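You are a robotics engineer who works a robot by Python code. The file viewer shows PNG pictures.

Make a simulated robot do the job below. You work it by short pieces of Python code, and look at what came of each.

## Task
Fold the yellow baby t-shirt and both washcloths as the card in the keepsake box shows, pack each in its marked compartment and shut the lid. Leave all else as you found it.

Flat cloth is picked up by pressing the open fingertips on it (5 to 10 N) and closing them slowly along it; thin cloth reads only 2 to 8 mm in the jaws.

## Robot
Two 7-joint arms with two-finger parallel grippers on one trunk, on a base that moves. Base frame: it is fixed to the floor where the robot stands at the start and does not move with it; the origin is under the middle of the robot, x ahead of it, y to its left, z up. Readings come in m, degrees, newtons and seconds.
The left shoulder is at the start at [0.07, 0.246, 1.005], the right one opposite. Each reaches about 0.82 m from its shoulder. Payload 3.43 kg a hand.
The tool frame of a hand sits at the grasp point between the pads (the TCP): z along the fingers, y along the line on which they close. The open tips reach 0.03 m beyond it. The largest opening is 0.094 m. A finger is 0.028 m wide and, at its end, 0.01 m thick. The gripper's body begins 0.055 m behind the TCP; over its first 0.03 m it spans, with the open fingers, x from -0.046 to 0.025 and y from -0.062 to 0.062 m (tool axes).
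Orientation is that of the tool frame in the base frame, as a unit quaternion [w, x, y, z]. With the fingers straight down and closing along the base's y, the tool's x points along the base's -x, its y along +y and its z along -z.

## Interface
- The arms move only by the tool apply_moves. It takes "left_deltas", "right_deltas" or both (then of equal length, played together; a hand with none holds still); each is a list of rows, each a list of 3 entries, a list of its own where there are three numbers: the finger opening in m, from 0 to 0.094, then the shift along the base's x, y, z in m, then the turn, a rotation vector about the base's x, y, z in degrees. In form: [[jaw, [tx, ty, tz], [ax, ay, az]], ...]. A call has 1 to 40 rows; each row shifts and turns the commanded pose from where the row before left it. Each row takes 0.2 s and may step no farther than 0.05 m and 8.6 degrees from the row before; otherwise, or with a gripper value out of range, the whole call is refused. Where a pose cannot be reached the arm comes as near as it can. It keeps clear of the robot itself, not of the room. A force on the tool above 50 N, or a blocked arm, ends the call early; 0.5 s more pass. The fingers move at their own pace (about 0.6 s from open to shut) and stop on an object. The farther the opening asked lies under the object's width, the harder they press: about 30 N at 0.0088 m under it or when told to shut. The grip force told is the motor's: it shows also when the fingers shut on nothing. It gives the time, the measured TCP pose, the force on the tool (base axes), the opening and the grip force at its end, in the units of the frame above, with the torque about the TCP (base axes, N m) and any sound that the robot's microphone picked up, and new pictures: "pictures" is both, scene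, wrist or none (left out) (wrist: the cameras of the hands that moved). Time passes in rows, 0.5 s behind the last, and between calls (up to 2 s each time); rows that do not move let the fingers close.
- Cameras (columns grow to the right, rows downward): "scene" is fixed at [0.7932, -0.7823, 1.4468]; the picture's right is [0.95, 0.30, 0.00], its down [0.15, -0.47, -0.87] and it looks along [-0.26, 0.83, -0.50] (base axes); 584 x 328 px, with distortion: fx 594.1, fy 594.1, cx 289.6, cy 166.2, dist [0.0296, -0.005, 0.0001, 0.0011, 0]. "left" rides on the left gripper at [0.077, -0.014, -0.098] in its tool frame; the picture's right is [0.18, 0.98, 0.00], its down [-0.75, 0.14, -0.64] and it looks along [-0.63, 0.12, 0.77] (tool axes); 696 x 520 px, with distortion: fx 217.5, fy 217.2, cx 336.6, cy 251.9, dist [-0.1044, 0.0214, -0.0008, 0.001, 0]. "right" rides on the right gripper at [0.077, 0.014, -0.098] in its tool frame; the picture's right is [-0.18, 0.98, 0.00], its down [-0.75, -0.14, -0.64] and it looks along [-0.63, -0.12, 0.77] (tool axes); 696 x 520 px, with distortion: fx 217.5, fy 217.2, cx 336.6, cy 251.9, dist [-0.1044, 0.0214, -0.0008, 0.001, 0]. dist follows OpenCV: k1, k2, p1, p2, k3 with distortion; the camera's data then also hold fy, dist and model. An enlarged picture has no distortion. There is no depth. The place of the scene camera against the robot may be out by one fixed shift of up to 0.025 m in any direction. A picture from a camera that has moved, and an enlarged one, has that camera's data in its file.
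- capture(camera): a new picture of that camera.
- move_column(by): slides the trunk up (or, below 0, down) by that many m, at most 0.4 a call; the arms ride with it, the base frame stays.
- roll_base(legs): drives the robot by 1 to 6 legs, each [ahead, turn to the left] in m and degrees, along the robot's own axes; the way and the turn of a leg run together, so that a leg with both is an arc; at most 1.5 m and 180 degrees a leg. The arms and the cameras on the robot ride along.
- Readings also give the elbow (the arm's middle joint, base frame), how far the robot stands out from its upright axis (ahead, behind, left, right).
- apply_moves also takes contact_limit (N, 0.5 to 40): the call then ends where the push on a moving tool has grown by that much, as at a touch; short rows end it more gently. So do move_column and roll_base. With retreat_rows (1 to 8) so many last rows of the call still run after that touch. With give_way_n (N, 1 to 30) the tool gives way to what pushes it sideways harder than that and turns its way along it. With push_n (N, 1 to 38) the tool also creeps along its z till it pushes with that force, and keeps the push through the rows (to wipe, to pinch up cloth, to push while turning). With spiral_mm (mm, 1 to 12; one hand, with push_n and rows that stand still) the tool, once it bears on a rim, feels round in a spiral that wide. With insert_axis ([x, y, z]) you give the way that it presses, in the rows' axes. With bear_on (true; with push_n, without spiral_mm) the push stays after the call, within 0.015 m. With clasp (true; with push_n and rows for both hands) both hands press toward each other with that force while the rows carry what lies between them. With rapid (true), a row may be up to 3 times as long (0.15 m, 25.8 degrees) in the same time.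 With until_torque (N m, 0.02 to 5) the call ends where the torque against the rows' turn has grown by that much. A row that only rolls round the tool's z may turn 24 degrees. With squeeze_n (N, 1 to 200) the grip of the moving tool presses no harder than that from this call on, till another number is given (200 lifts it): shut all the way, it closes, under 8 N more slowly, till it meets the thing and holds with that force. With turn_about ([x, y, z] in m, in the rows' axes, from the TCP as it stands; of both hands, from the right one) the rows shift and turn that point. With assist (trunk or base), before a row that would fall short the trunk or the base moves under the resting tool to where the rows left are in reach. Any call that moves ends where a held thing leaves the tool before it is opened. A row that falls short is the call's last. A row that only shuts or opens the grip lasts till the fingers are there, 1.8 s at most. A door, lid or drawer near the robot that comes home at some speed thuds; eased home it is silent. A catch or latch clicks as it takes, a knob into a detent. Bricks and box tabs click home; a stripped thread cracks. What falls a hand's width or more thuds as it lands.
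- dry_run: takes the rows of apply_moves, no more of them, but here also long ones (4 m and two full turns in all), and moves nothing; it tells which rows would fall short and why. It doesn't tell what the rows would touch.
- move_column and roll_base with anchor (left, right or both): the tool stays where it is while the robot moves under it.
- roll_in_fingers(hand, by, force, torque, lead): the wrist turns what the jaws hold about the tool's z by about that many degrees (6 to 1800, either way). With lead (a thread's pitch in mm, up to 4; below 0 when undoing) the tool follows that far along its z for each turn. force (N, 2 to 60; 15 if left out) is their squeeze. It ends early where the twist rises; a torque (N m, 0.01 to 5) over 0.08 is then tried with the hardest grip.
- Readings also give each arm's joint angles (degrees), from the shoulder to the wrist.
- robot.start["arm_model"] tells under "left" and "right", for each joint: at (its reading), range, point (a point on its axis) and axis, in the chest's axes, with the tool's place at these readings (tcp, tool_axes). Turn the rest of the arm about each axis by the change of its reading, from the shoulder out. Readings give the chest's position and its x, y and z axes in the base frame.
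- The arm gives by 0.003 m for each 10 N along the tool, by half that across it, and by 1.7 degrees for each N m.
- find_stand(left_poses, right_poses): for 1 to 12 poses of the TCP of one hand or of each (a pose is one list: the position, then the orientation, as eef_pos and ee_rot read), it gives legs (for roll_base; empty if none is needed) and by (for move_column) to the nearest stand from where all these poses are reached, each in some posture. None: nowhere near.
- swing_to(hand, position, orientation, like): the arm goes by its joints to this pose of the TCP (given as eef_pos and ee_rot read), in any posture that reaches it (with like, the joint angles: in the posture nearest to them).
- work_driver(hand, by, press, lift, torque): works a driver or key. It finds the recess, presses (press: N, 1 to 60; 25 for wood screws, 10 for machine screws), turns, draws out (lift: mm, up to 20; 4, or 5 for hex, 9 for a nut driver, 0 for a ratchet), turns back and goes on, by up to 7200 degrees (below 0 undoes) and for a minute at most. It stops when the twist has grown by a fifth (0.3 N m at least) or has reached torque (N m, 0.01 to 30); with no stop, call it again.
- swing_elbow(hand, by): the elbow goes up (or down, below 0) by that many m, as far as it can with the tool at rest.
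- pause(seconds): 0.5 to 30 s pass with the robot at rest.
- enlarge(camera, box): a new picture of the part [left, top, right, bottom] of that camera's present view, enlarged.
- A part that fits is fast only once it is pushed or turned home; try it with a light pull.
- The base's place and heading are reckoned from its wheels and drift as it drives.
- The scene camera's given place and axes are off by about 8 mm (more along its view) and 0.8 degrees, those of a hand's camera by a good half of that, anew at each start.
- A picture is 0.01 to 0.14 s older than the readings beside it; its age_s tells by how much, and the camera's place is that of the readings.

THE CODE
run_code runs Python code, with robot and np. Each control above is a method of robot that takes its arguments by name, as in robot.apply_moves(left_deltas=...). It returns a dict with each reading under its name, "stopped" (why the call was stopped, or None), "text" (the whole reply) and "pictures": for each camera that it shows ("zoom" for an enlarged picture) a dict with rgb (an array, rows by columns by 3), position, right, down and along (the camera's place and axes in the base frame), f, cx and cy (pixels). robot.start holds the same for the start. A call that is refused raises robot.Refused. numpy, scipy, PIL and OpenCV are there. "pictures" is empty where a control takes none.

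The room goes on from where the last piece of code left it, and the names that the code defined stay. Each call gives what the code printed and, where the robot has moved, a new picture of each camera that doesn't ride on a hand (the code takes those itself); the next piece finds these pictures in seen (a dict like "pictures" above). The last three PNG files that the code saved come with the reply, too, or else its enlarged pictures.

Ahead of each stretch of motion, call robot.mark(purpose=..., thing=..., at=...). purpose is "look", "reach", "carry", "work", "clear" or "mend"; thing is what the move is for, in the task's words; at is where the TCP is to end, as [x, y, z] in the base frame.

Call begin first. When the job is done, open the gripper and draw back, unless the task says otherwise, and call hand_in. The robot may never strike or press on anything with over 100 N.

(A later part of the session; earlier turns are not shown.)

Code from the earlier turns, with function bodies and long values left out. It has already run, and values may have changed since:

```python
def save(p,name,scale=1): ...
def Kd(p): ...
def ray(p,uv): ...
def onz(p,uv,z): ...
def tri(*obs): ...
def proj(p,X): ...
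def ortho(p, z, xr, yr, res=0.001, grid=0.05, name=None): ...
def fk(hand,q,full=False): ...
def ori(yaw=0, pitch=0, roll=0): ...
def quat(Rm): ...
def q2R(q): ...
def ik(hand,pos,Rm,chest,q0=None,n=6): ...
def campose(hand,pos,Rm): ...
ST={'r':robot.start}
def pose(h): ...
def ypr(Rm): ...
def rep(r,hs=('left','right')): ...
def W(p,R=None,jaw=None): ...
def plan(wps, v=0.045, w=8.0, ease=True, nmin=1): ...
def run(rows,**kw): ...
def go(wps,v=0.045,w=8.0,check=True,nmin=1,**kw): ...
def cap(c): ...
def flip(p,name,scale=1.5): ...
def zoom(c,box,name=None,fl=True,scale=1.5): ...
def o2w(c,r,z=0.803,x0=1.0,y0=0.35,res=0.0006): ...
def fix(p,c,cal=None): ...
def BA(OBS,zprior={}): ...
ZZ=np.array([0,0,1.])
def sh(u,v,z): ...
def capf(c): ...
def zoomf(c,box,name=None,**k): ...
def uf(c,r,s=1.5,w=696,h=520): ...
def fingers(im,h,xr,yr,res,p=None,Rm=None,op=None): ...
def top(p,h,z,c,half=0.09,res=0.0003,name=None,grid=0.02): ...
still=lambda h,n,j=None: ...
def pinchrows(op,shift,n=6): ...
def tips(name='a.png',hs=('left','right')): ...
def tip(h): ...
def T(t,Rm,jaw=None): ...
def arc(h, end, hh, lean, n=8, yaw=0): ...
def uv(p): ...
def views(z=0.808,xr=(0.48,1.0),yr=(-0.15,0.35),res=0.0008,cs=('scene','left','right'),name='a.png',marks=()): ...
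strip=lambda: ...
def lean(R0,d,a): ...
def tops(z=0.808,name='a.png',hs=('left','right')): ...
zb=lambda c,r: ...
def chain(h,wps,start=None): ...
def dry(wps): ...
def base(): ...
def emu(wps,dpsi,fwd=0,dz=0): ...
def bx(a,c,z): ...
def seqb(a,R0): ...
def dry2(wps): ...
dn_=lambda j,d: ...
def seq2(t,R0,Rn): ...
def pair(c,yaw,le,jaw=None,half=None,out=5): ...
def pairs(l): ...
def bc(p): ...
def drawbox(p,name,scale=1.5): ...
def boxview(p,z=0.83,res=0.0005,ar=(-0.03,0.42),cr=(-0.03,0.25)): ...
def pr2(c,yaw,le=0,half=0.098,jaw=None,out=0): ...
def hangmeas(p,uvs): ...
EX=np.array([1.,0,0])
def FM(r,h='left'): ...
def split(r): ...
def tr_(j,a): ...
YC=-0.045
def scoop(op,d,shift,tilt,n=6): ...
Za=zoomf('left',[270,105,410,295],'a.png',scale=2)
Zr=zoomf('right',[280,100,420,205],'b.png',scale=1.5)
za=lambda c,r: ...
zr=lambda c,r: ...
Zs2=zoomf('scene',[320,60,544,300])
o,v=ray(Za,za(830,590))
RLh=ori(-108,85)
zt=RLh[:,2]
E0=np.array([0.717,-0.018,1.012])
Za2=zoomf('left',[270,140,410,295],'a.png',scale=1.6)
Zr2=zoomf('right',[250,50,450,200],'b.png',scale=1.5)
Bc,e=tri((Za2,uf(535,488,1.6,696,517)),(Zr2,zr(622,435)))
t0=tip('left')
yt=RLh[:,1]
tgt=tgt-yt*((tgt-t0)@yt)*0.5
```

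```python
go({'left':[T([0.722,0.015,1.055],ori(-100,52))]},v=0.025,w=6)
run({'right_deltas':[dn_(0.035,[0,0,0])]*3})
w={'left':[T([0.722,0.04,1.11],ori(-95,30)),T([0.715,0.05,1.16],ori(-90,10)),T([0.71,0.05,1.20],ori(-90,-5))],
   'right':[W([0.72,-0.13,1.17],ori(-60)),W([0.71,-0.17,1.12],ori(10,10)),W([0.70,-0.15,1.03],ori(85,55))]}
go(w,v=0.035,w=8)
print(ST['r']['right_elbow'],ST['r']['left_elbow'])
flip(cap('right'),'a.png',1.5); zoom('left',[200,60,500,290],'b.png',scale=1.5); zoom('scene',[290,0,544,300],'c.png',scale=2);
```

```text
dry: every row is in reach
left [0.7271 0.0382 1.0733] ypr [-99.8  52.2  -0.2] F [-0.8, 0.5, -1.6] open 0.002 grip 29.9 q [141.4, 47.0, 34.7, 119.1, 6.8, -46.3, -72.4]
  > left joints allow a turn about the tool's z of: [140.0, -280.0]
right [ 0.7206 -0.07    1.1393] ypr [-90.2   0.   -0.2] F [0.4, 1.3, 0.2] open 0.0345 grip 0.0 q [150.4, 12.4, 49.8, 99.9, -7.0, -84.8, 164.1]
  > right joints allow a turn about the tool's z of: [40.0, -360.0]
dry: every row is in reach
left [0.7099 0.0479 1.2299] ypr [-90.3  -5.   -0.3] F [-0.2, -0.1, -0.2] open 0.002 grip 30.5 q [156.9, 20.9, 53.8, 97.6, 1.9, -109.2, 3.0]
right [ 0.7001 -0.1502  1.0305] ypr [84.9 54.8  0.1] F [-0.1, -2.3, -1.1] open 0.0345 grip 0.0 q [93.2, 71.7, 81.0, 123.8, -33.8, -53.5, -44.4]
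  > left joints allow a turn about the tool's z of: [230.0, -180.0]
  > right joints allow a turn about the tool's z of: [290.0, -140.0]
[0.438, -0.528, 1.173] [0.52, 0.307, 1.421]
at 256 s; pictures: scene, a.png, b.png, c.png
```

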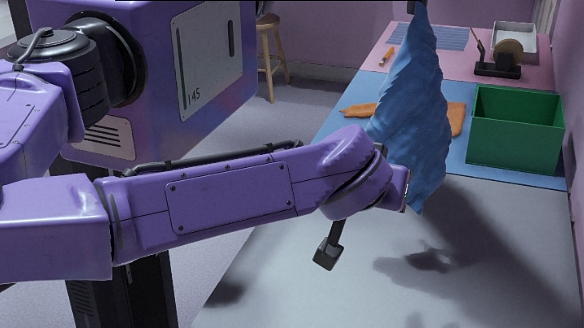

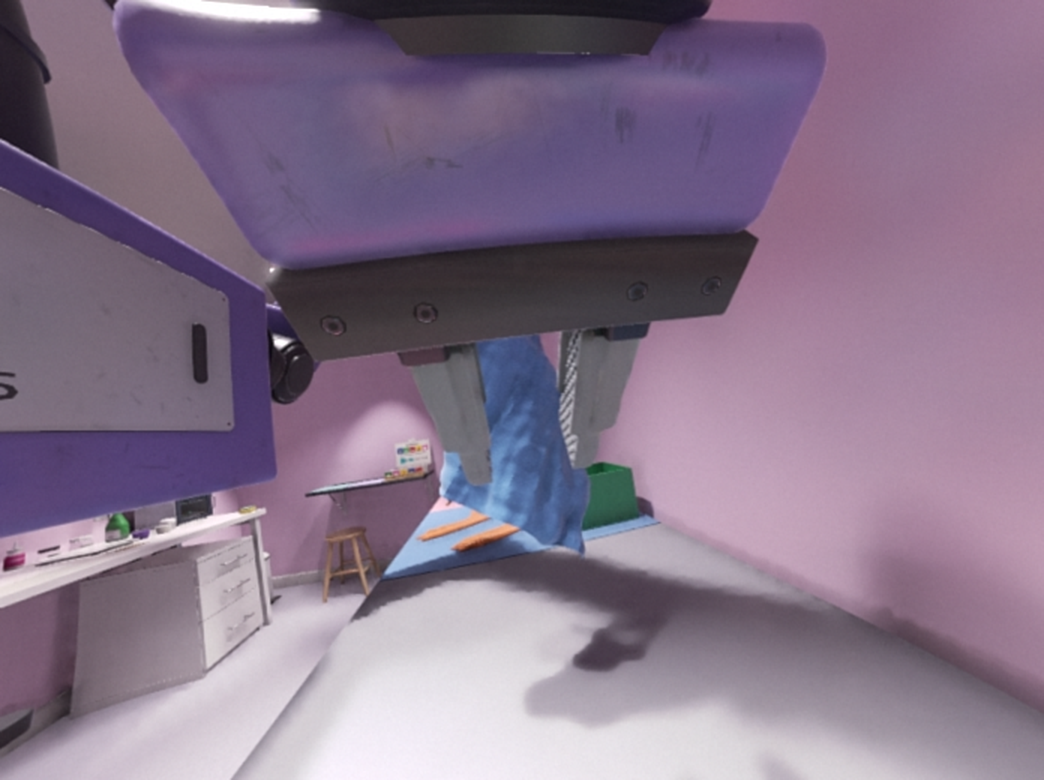

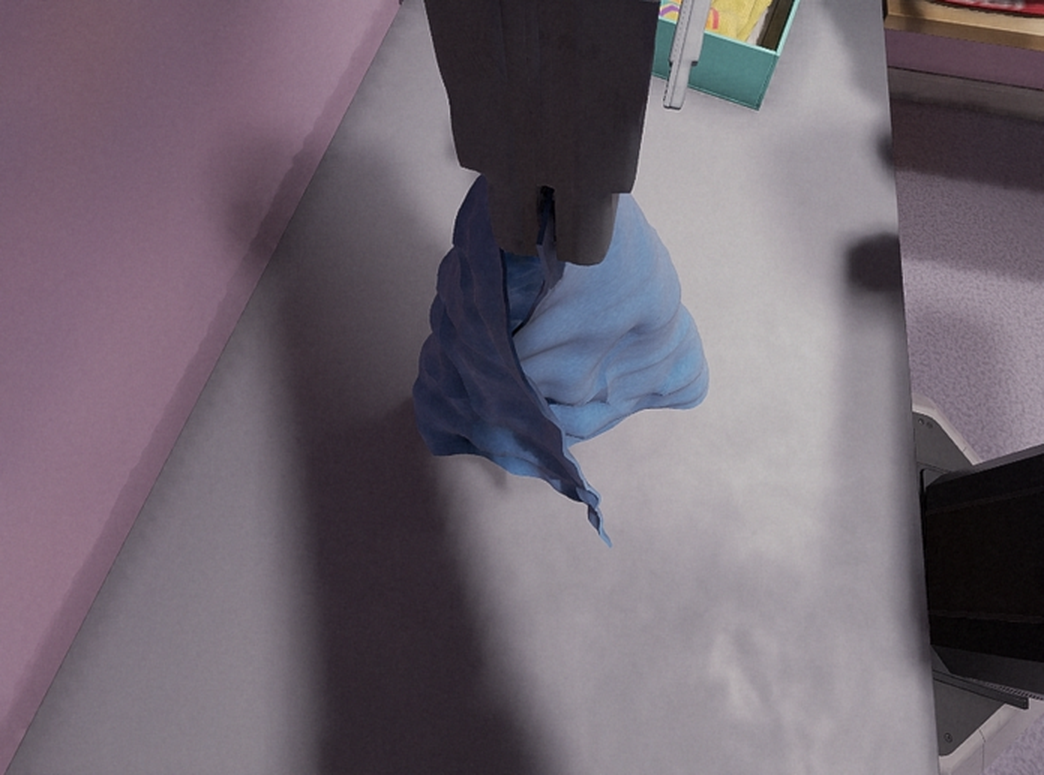

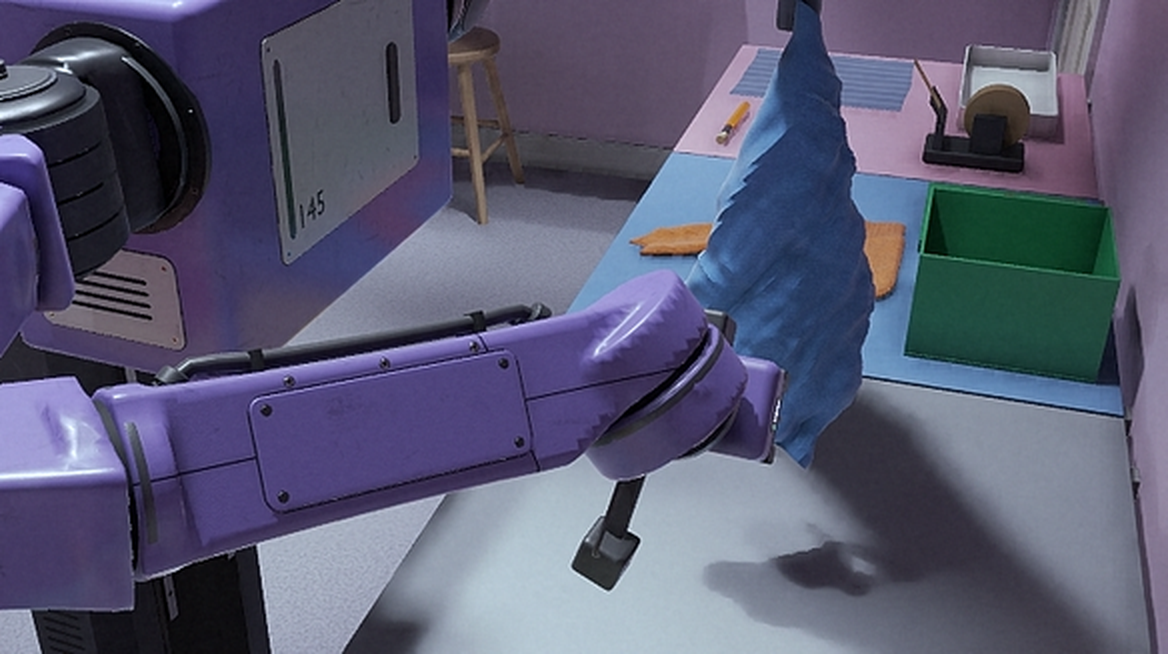

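```python
r=rep(robot.swing_elbow(hand='right',by=0.15),['right']); print(r['right_elbow'])
w={'left':[T([0.71,0.06,1.20],ori(-160,-3)),T([0.71,0.07,1.20],ori(-230,0)),T([0.71,0.08,1.20],ori(-292,0))],
   'right':[W([0.70,-0.15,1.03],ori(85,58)),W([0.70,-0.14,1.02],ori(88,63)),W([0.705,-0.13,1.01],ori(90,68))]}
go(w,v=0.035,w=7.5)
print(ST['r']['right_elbow'],ST['r']['left_elbow'])
Za=zoomf('right',[240,120,440,300],'a.png',scale=2); Zr=zoomf('left',[230,60,470,260],'b.png',scale=1.5)
```

```text
right [ 0.7    -0.1504  1.0304] ypr [85.  54.7 -0.1] F [0.4, -0.8, -1.0] open 0.0345 grip 0.2 q [145.4, 49.3, 21.0, 123.9, 14.7, -40.2, -89.3]
[0.458, -0.477, 1.317]
dry: every row is in reach
left [0.7098 0.0797 1.2298] ypr [68.2 -0.3  0. ] F [-0.4, -0.1, -0.2] open 0.002 grip 30.3 q [113.0, 37.7, 105.7, 103.0, -2.3, -149.1, -152.0]
right [ 0.7049 -0.1301  1.0104] ypr [89.2 68.1  1. ] F [0.5, -1.7, -0.6] open 0.0345 grip 0.2 q [124.8, 54.4, 33.9, 117.5, 22.2, -46.7, -101.5]
  > left joints allow a turn about the tool's z of: [30.0, -360.0]
  > right joints allow a turn about the tool's z of: [300.0, -100.0]
[0.486, -0.492, 1.255] [0.624, 0.371, 1.275]
at 266 s; pictures: scene, a.png, b.png
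```

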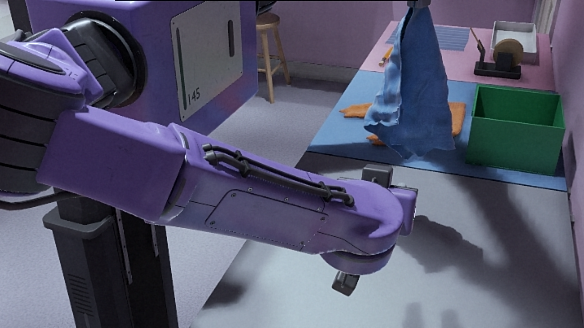

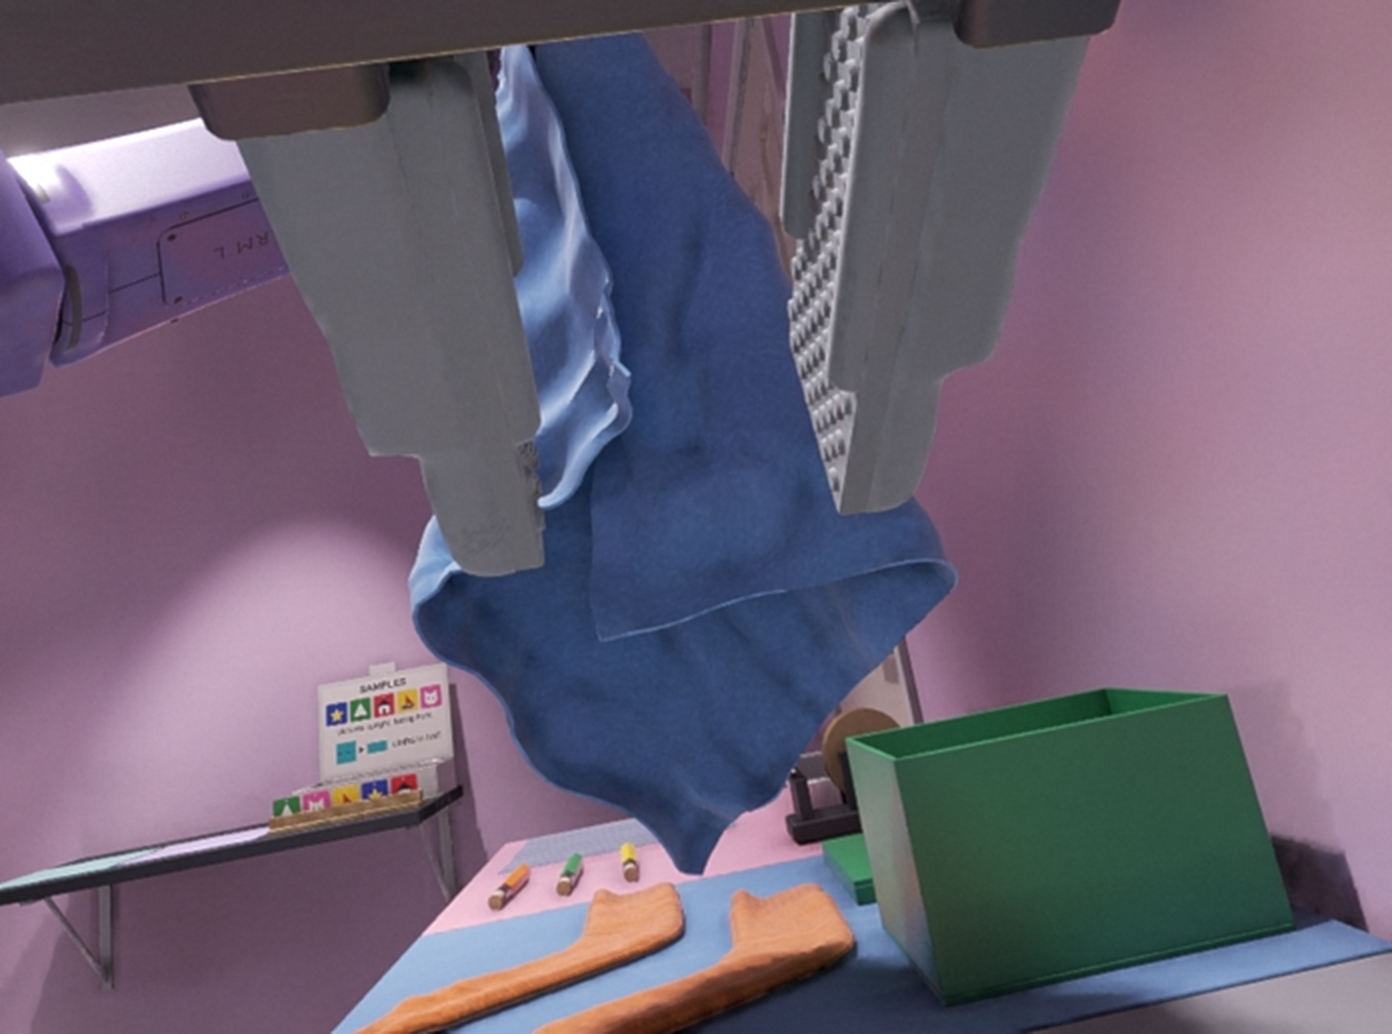

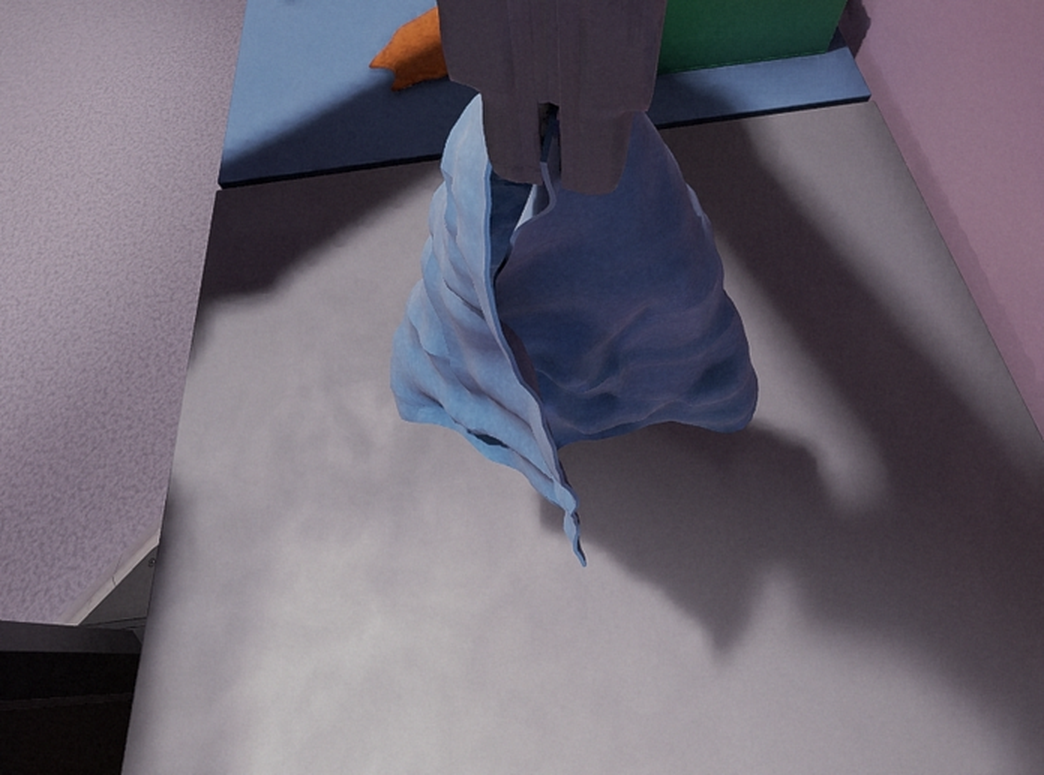

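```python
for u in [(626,372),(630,420),(606,305)]:
    print(u,tri((Za,za(*u)),(Zr,zr(585,566))))
print('bottom edge',tri((Za,za(545,503)),(Zr,zr(500,470))))
Zs2=zoomf('scene',[330,20,490,180],'c.png',scale=2)
Ac=tri((Za,za(626,372)),(Zr,zr(585,566)))[0]; print(proj(Zs2,Ac)*2)
```

```text
(626, 372) (array([0.7029, 0.0262, 1.0429]), [0.0018, 0.0018])
(630, 420) (array([0.7026, 0.0271, 1.0314]), [0.0024, 0.0024])
(606, 305) (array([0.7016, 0.025 , 1.0598]), [0.0027, 0.0027])
bottom edge (array([0.6788, 0.0607, 1.0202]), [0.0025, 0.0025])
[[533.7929 412.5627]]
at 266 s; pictures: c.png
```

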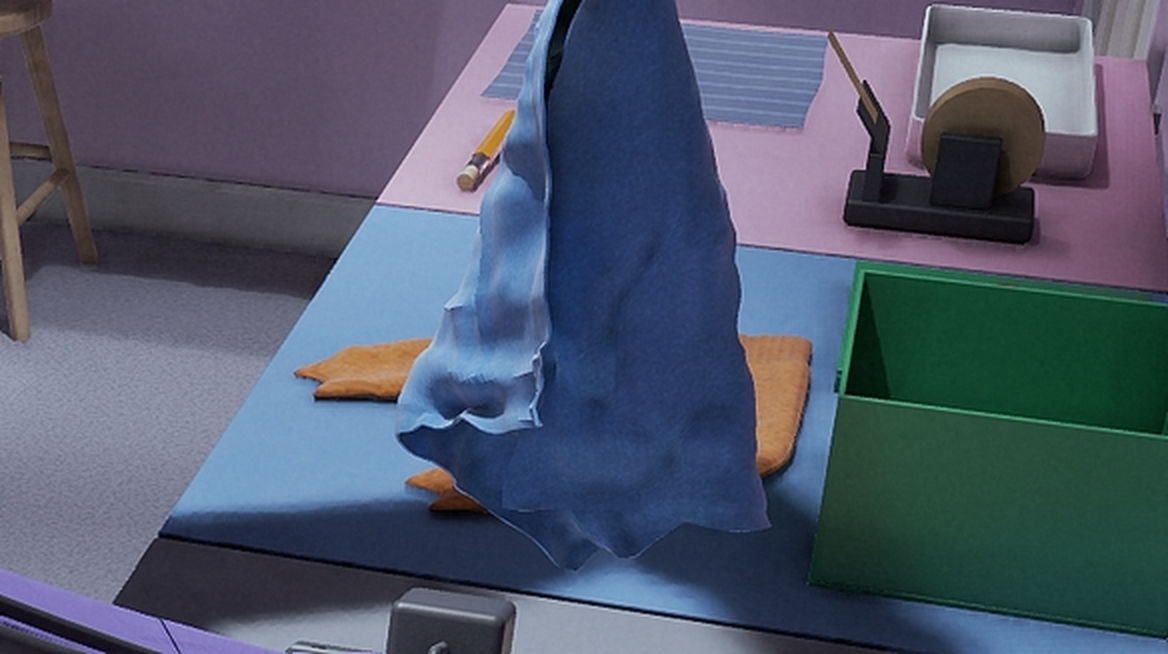

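```python
RRh=ori(108,72); zt=RRh[:,2]; up=-RRh[:,0]; E0=np.array([0.7025,0.026,1.040])+up*0.015
r=go({'right':[T(E0-zt*0.06,RRh,0.034),T(E0-zt*0.008,RRh)]},v=0.03); print(r['right_elbow'])
Za2=zoomf('right',[270,140,410,295],'a.png',scale=1.6); Zr2=zoomf('left',[250,50,450,200],'b.png',scale=1.5); zoom('scene',[330,20,490,180],'c.png',scale=1.5);
```

```text
dry: every row is in reach
right [ 0.712  -0.0032  1.0656] ypr [108.   72.1  -0.1] F [0.9, -1.9, -1.8] open 0.0345 grip 0.0 q [116.7, 31.3, 50.6, 103.7, 33.7, -57.9, -96.3]
  > right joints allow a turn about the tool's z of: [280.0, -150.0]
[0.571, -0.404, 1.272]
at 268 s; pictures: scene, a.png, b.png, c.png
```

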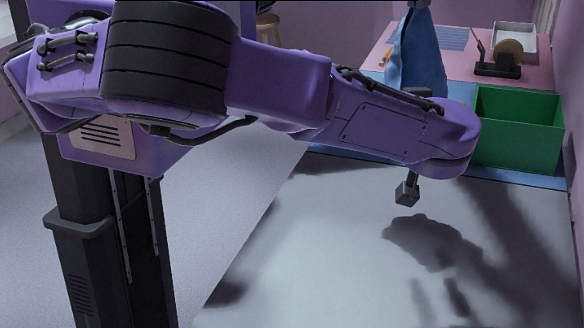

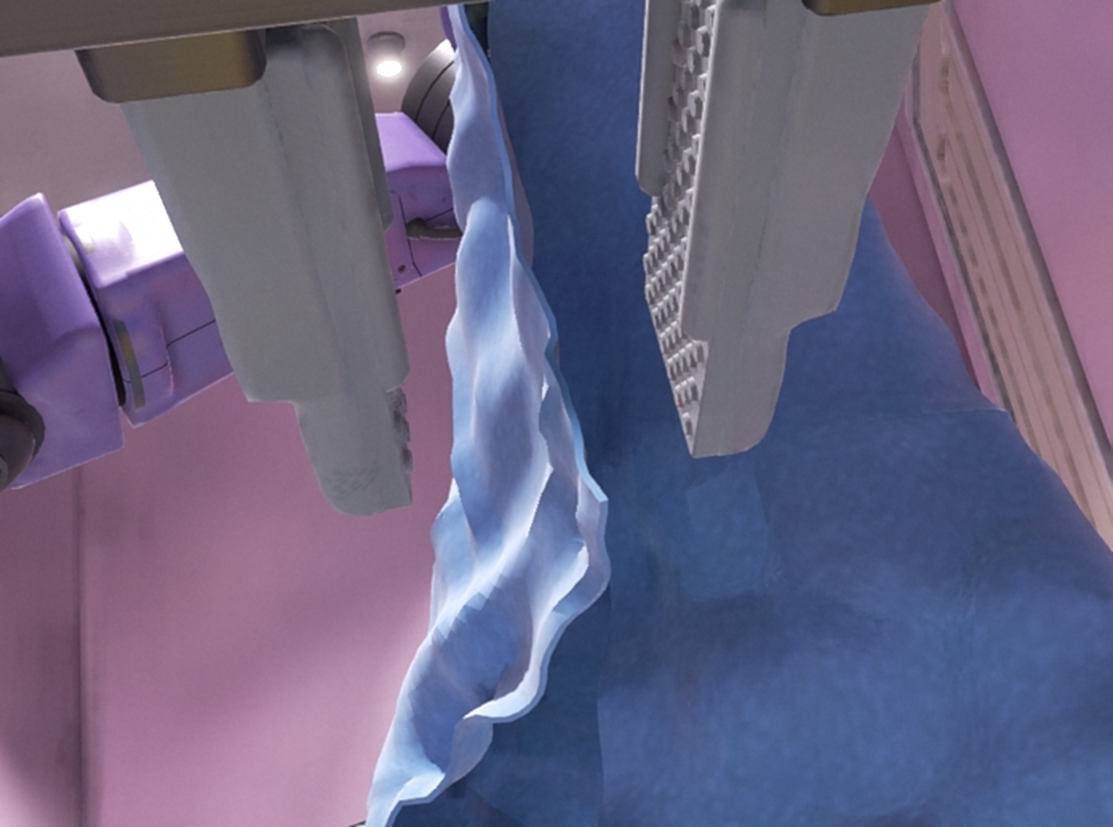

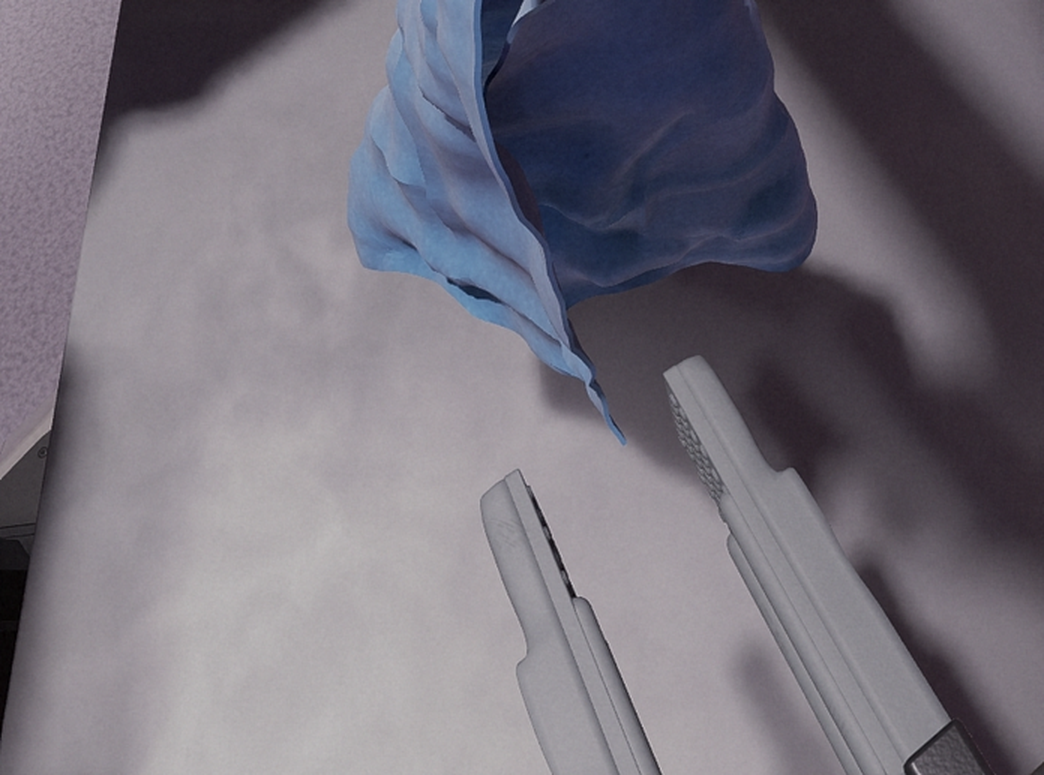

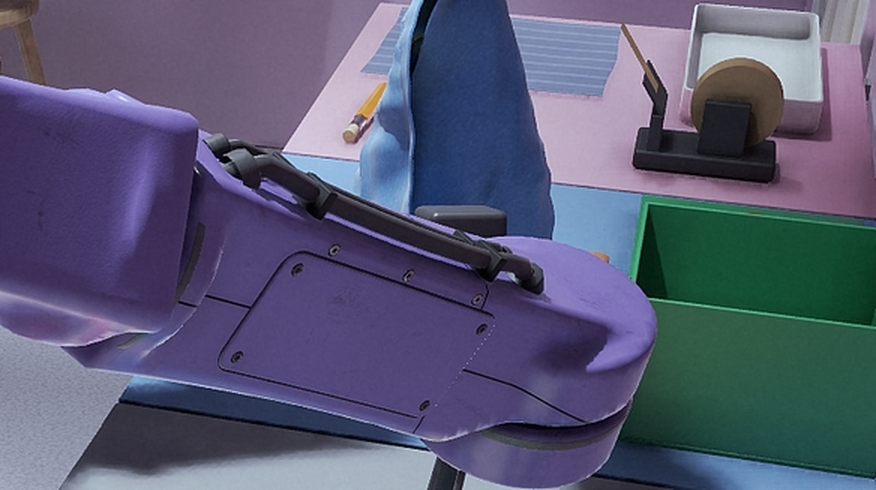

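```python
Ac,e=tri((Za2,uf(603,498,1.6,696,517)),(Zr2,zr(624,442))); Rm=pose('right')[1]; q=Rm.T@(Ac-tip('right')); print(Ac,e,'in tool',q)
tgt=tip('right')+Rm[:,2]*(q[2]+0.021)+Rm[:,0]*(q[0]-0.017); print(tgt-tip('right'))
go({'right':[T(tgt,RRh)]},v=0.012,check=False)
run({'right_deltas':[dn_(0.015,[0,0,0]),dn_(0,[0,0,0]),dn_(0,[0,0,0])]})
zoom('right',[270,140,410,295],'b.png',scale=1.3); zoom('left',[250,50,450,200],'c.png',scale=1.3);
```

```text
[0.7077 0.0274 1.0444] [0.0028, 0.0028] in tool [ 0.0108 -0.0053  0.0055]
[-0.0083  0.0258 -0.0023]
right [0.7042 0.0221 1.0636] ypr [108.1  72.1  -0.3] F [0.6, -2.1, -1.9] open 0.0345 grip 0.1 q [115.6, 28.4, 52.5, 104.3, 33.8, -53.6, -97.8]
  > right joints allow a turn about the tool's z of: [280.0, -150.0]
right [0.7039 0.0221 1.0633] ypr [108.6  72.1  -0.3] F [0.9, -1.8, -1.6] open 0.002 grip 29.9 q [115.5, 28.3, 52.5, 104.0, 33.8, -54.3, -97.6]
  > right joints allow a turn about the tool's z of: [280.0, -150.0]
at 270 s; pictures: scene, b.png, c.png
```

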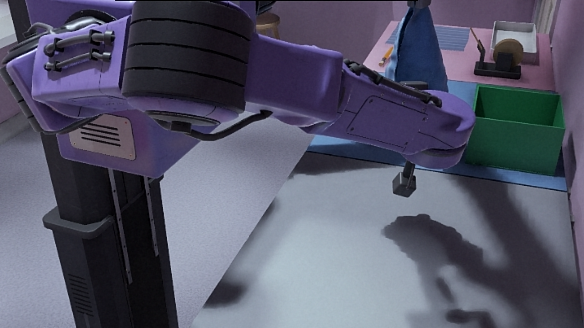

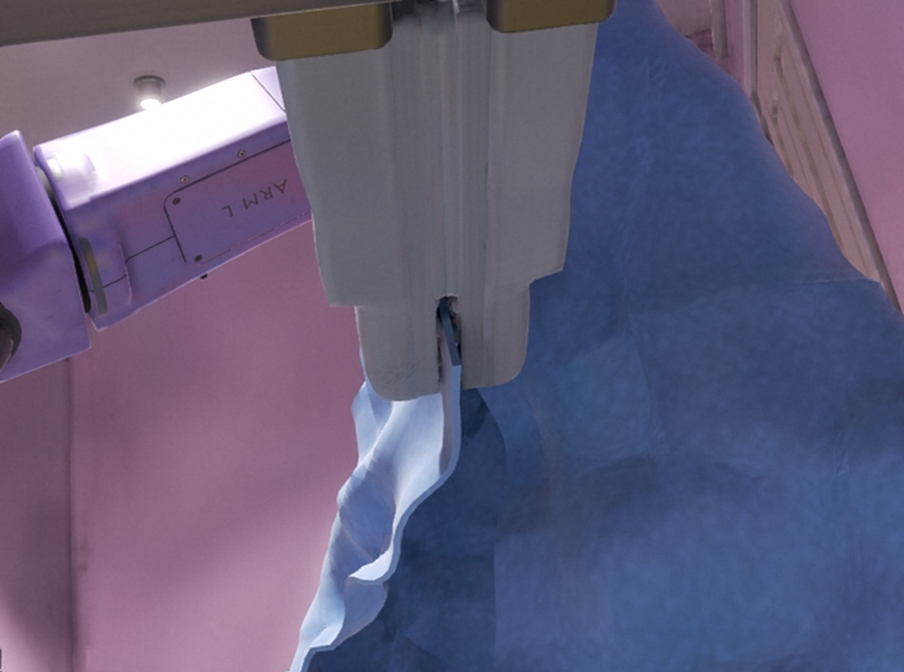

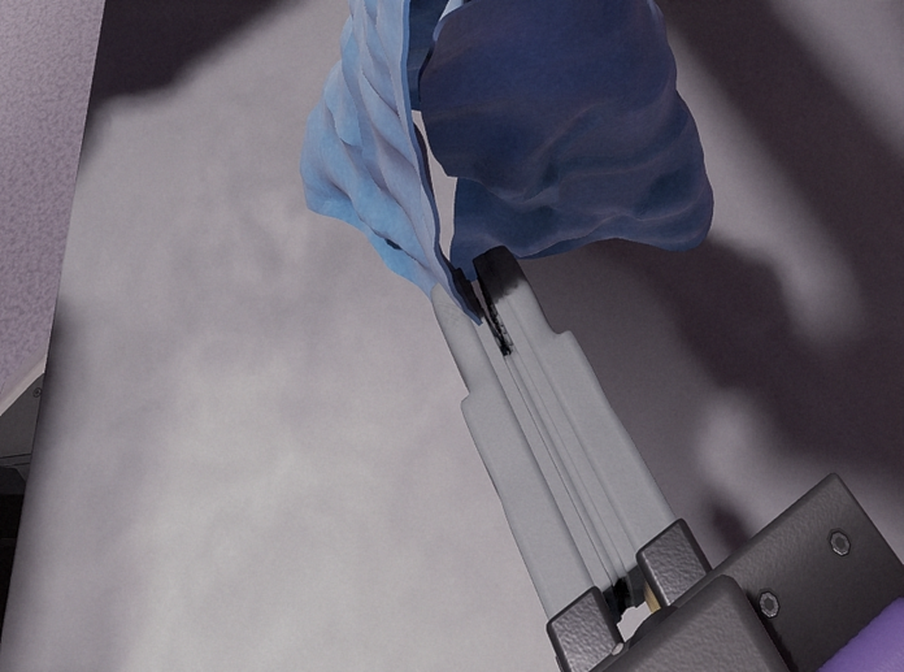

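```python
robot.mark(purpose='mend',thing='the blue washcloth (spread it out again)',at=[0.665,0.048,1.09])
w={'left':[T([0.71,0.08,1.19],ori(-220)),T([0.705,0.08,1.185],ori(-150)),T([0.70,0.075,1.16],ori(-95)),T([0.68,0.06,1.10],ori(-90)),T([0.665,0.048,1.06],ori(-90))],
   'right':[T([0.70,0.03,1.055],ori(104,68)),T([0.70,0.01,1.055],ori(100,62)),T([0.695,-0.04,1.055],ori(94,45)),T([0.68,-0.105,1.055],ori(90,20)),T([0.665,-0.138,1.06],ori(90,0))]}
r=go(w,v=0.03,w=7.5); print(r['right_elbow'])
tips('b.png'); zoom('scene',[230,60,530,328],'c.png',scale=2);
```

```text
dry: every row is in reach
left [0.664  0.048  1.0902] ypr [-90.4  -0.    0.2] F [-0.1, -0.1, 0.6] open 0.002 grip 29.6 q [150.4, 28.3, 52.2, 123.0, -22.3, -78.6, 3.5]
right [ 0.6652 -0.1383  1.0904] ypr [90.2 -0.2 -0.5] F [0.4, 1.8, -0.7] open 0.002 grip 30.0 q [169.6, 9.1, 30.6, 121.9, 0.6, -63.7, -39.0]
  > left joints allow a turn about the tool's z of: [250.0, -190.0]
  > right joints allow a turn about the tool's z of: [210.0, -230.0]
[0.418, -0.291, 1.45]
at 279 s; pictures: scene, b.png, c.png
```

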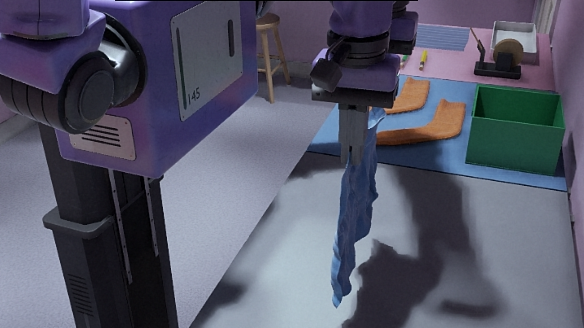

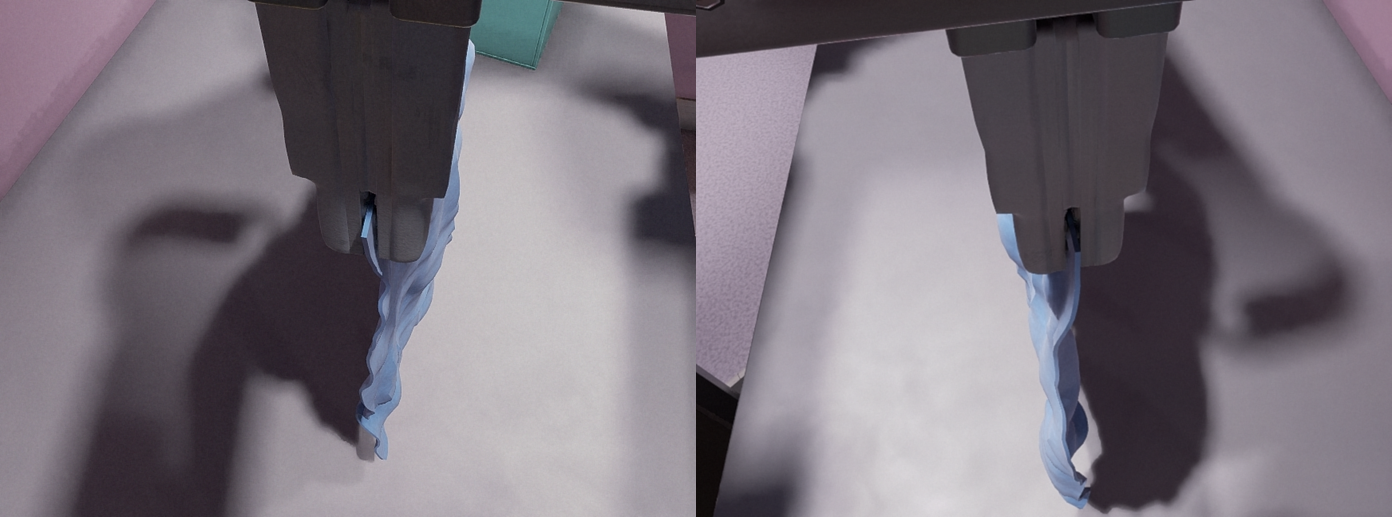

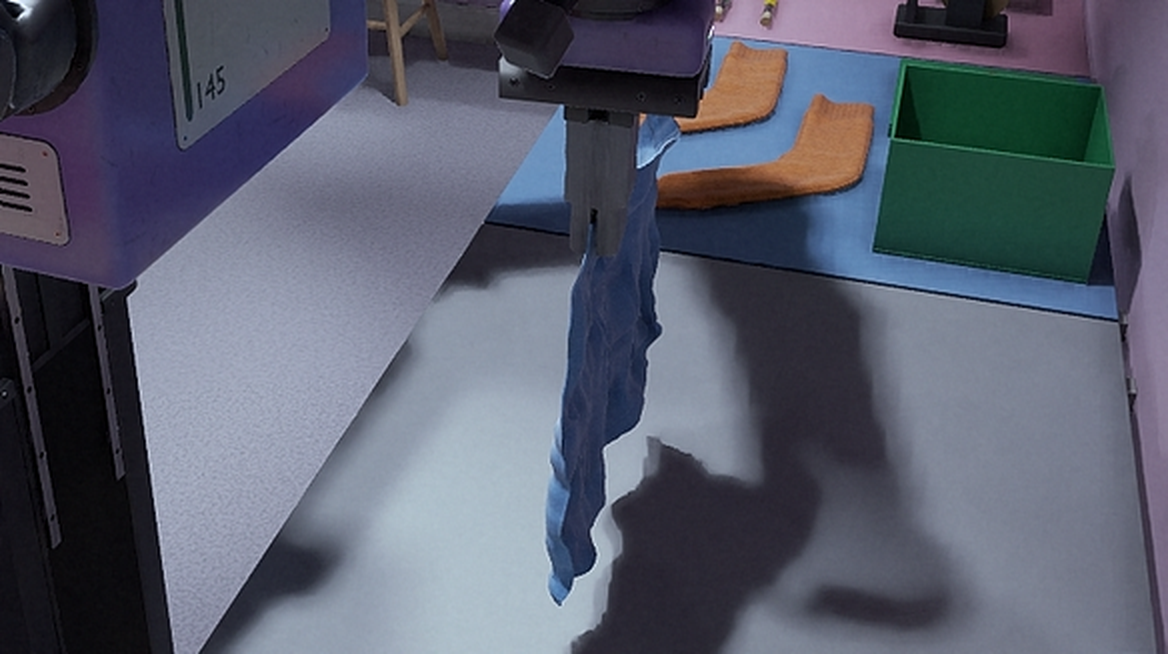

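```python
HF=0.099
r=go(pairs([pr2([0.645,YC,1.04],90,0,HF),pr2([0.655,YC,1.012],90,-8,HF),pr2([0.72,YC,0.952],90,-15,HF),pr2([0.80,YC,0.876],90,-15,HF),pr2([0.855,YC,0.827],90,-12,HF),pr2([0.882,YC,0.816],90,-8,HF)]),v=0.028,w=6)
views(0.804,xr=(0.55,0.98),yr=(-0.25,0.17),res=0.0007); tips('b.png'); print(r['right_elbow'])
```

```text
dry: every row is in reach
left [0.887  0.0544 0.8456] ypr [-90.   -0.   -8.1] F [-1.0, -0.1, -0.3] open 0.002 grip 29.9 q [98.0, 8.7, 45.2, 58.5, -28.9, -77.2, -28.7]
right [ 0.8861 -0.1436  0.8459] ypr [89.7 -0.1  8.4] F [-0.4, 1.2, 0.1] open 0.002 grip 29.7 q [99.7, -5.5, 25.4, 46.9, -4.1, -76.8, -48.2]
  > left joints allow a turn about the tool's z of: [160.0, -230.0]
  > right joints allow a turn about the tool's z of: [230.0, -140.0]
[0.6331, -0.238, 1.193]
at 282 s; pictures: scene, a.png, b.png
```

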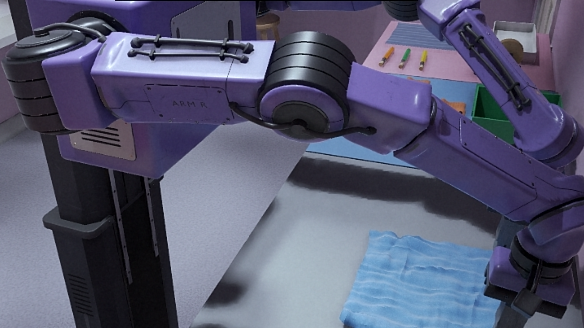

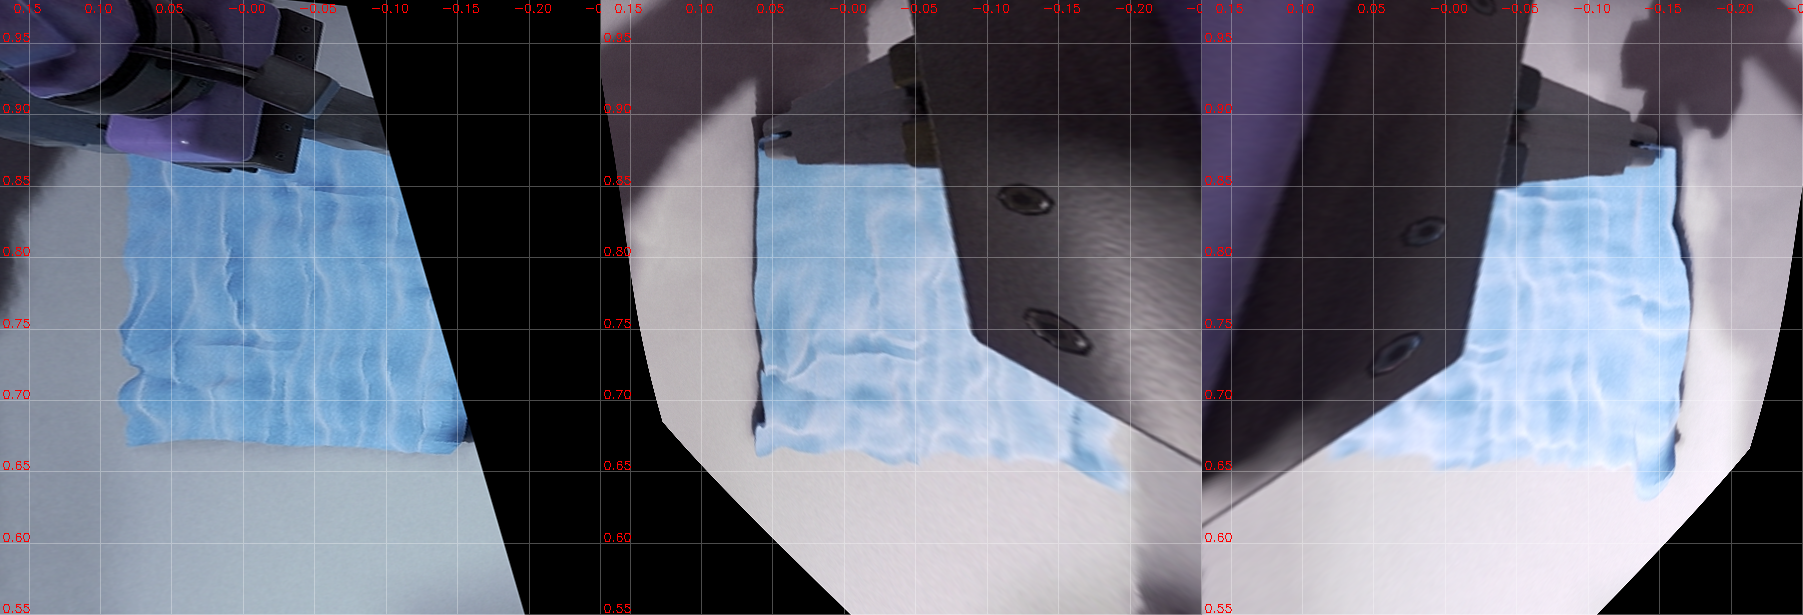

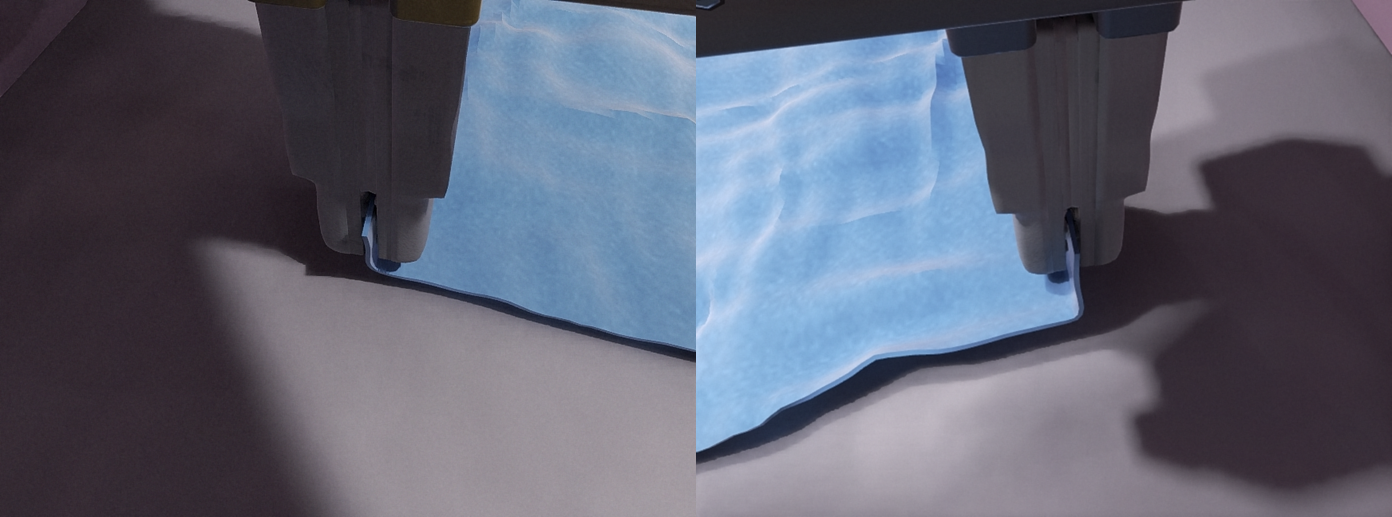

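```python
robot.mark(purpose='work',thing='the blue washcloth (first fold)',at=[0.67,0.05,0.842])
go({'left':arc('left',[0.683,0.050,0.816],0.07,33,n=9),'right':arc('right',[0.681,-0.147,0.819],0.07,33,n=9)},v=0.026)
views(0.806,xr=(0.58,0.88),yr=(-0.22,0.17),res=0.0006); tips('b.png'); print(ST['r']['right_elbow'])
```

```text
dry: every row is in reach
left [0.6701 0.0493 0.8438] ypr [-89.9  -0.4  24.7] F [0.5, -0.6, 0.7] open 0.002 grip 29.9 q [128.5, -7.4, 31.7, 130.2, -111.6, -44.7, 72.0]
right [ 0.6687 -0.1471  0.8463] ypr [ 89.9   0.5 -24.7] F [-0.3, 0.4, -1.1] open 0.002 grip 30.2 q [126.5, 5.7, 27.1, 132.5, -124.6, -43.7, 60.1]
  > left joints allow a turn about the tool's z of: [40.0, -110.0]
  > right joints allow a turn about the tool's z of: [140.0, -70.0]
[0.589, -0.29, 1.324]
at 286 s; pictures: scene, a.png, b.png
```

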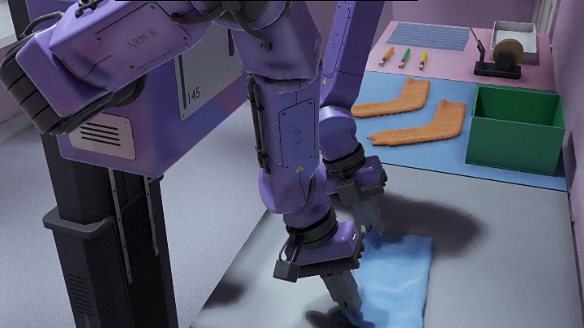

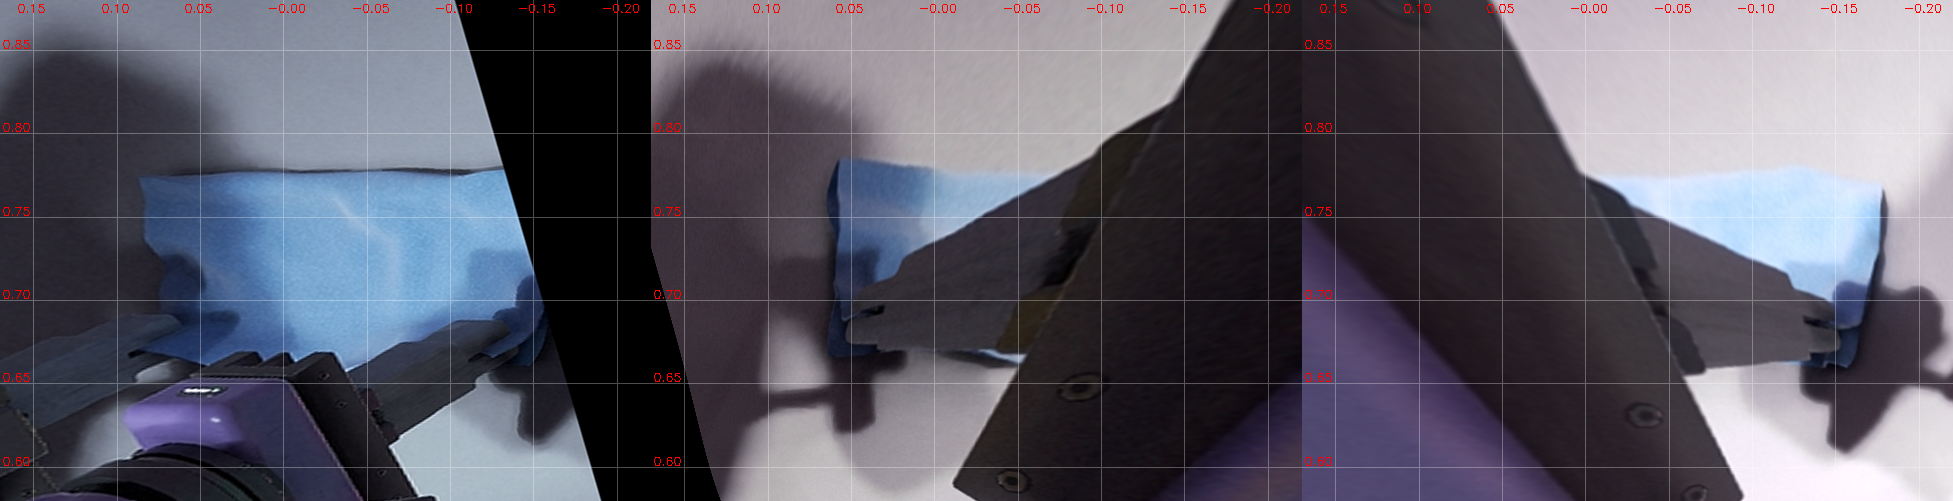

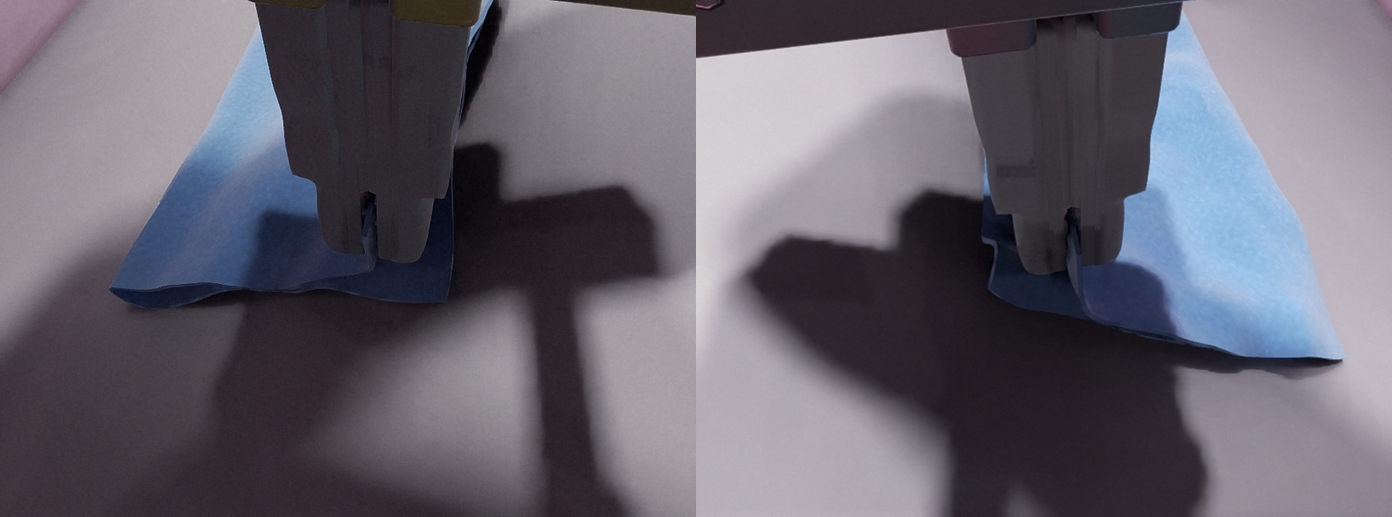

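```python
import inspect
robot.mark(purpose="clear",thing="blue washcloth",at=[0.655,-0.15,0.89])
r=run({h+'_deltas':[dn_(0.016,[0,0,0])]*2 for h in ('left','right')})
tl,tr=tip('left'),tip('right'); print(tl,tr)
wl=[T(tl-EX*0.02,lean(ori(-90),-EX,16),0.016),T(tl-EX*0.038+ZZ*0.012,lean(ori(-90),-EX,6),0.02),W([0.70,0.04,0.90],ori(-120),0.037)]
wr=[T(tr-EX*0.02,lean(ori(90),-EX,16),0.016),T(tr-EX*0.038+ZZ*0.012,lean(ori(90),-EX,6),0.02),W([0.655,-0.15,0.89],ori(60),0.037)]
r=go({'left':wl,'right':wr},v=0.03)
print(r['right_elbow'] if 'right_elbow' in r else [k for k in r])
views(0.808,(0.58,0.9),(-0.24,0.12),0.0007)
```

```text
left [0.6703 0.0492 0.8437] ypr [-89.4  -0.4  24.7] F [0.8, -0.5, 0.7] open 0.0159 grip 0.0 q [128.5, -7.5, 31.8, 130.1, -111.1, -44.9, 72.2]
right [ 0.6686 -0.1472  0.846 ] ypr [ 89.9   0.7 -25.1] F [0.4, 0.5, -1.1] open 0.0159 grip 0.0 q [126.2, 6.0, 27.2, 132.8, -125.3, -44.6, 61.0]
  > left joints allow a turn about the tool's z of: [40.0, -110.0]
  > right joints allow a turn about the tool's z of: [140.0, -70.0]
[0.6828 0.0495 0.8164] [ 0.6813 -0.1469  0.8188]
dry: every row is in reach
left [0.6999 0.0402 0.8993] ypr [-120.4    0.     0.3] F [-0.9, -0.2, 0.3] open 0.038 grip 0.2 q [126.2, 15.5, 40.2, 117.1, -53.8, -51.3, -25.7]
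right [ 0.6546 -0.1503  0.8902] ypr [60.1 -0.1  0.5] F [0.4, 1.4, -0.2] open 0.038 grip 0.0 q [137.4, 7.2, 27.1, 125.5, -46.2, -32.9, 10.8]
  > left joints allow a turn about the tool's z of: [160.0, -170.0]
  > right joints allow a turn about the tool's z of: [130.0, -210.0]
[0.555, -0.295, 1.367]
at 289 s; pictures: scene, a.png
```

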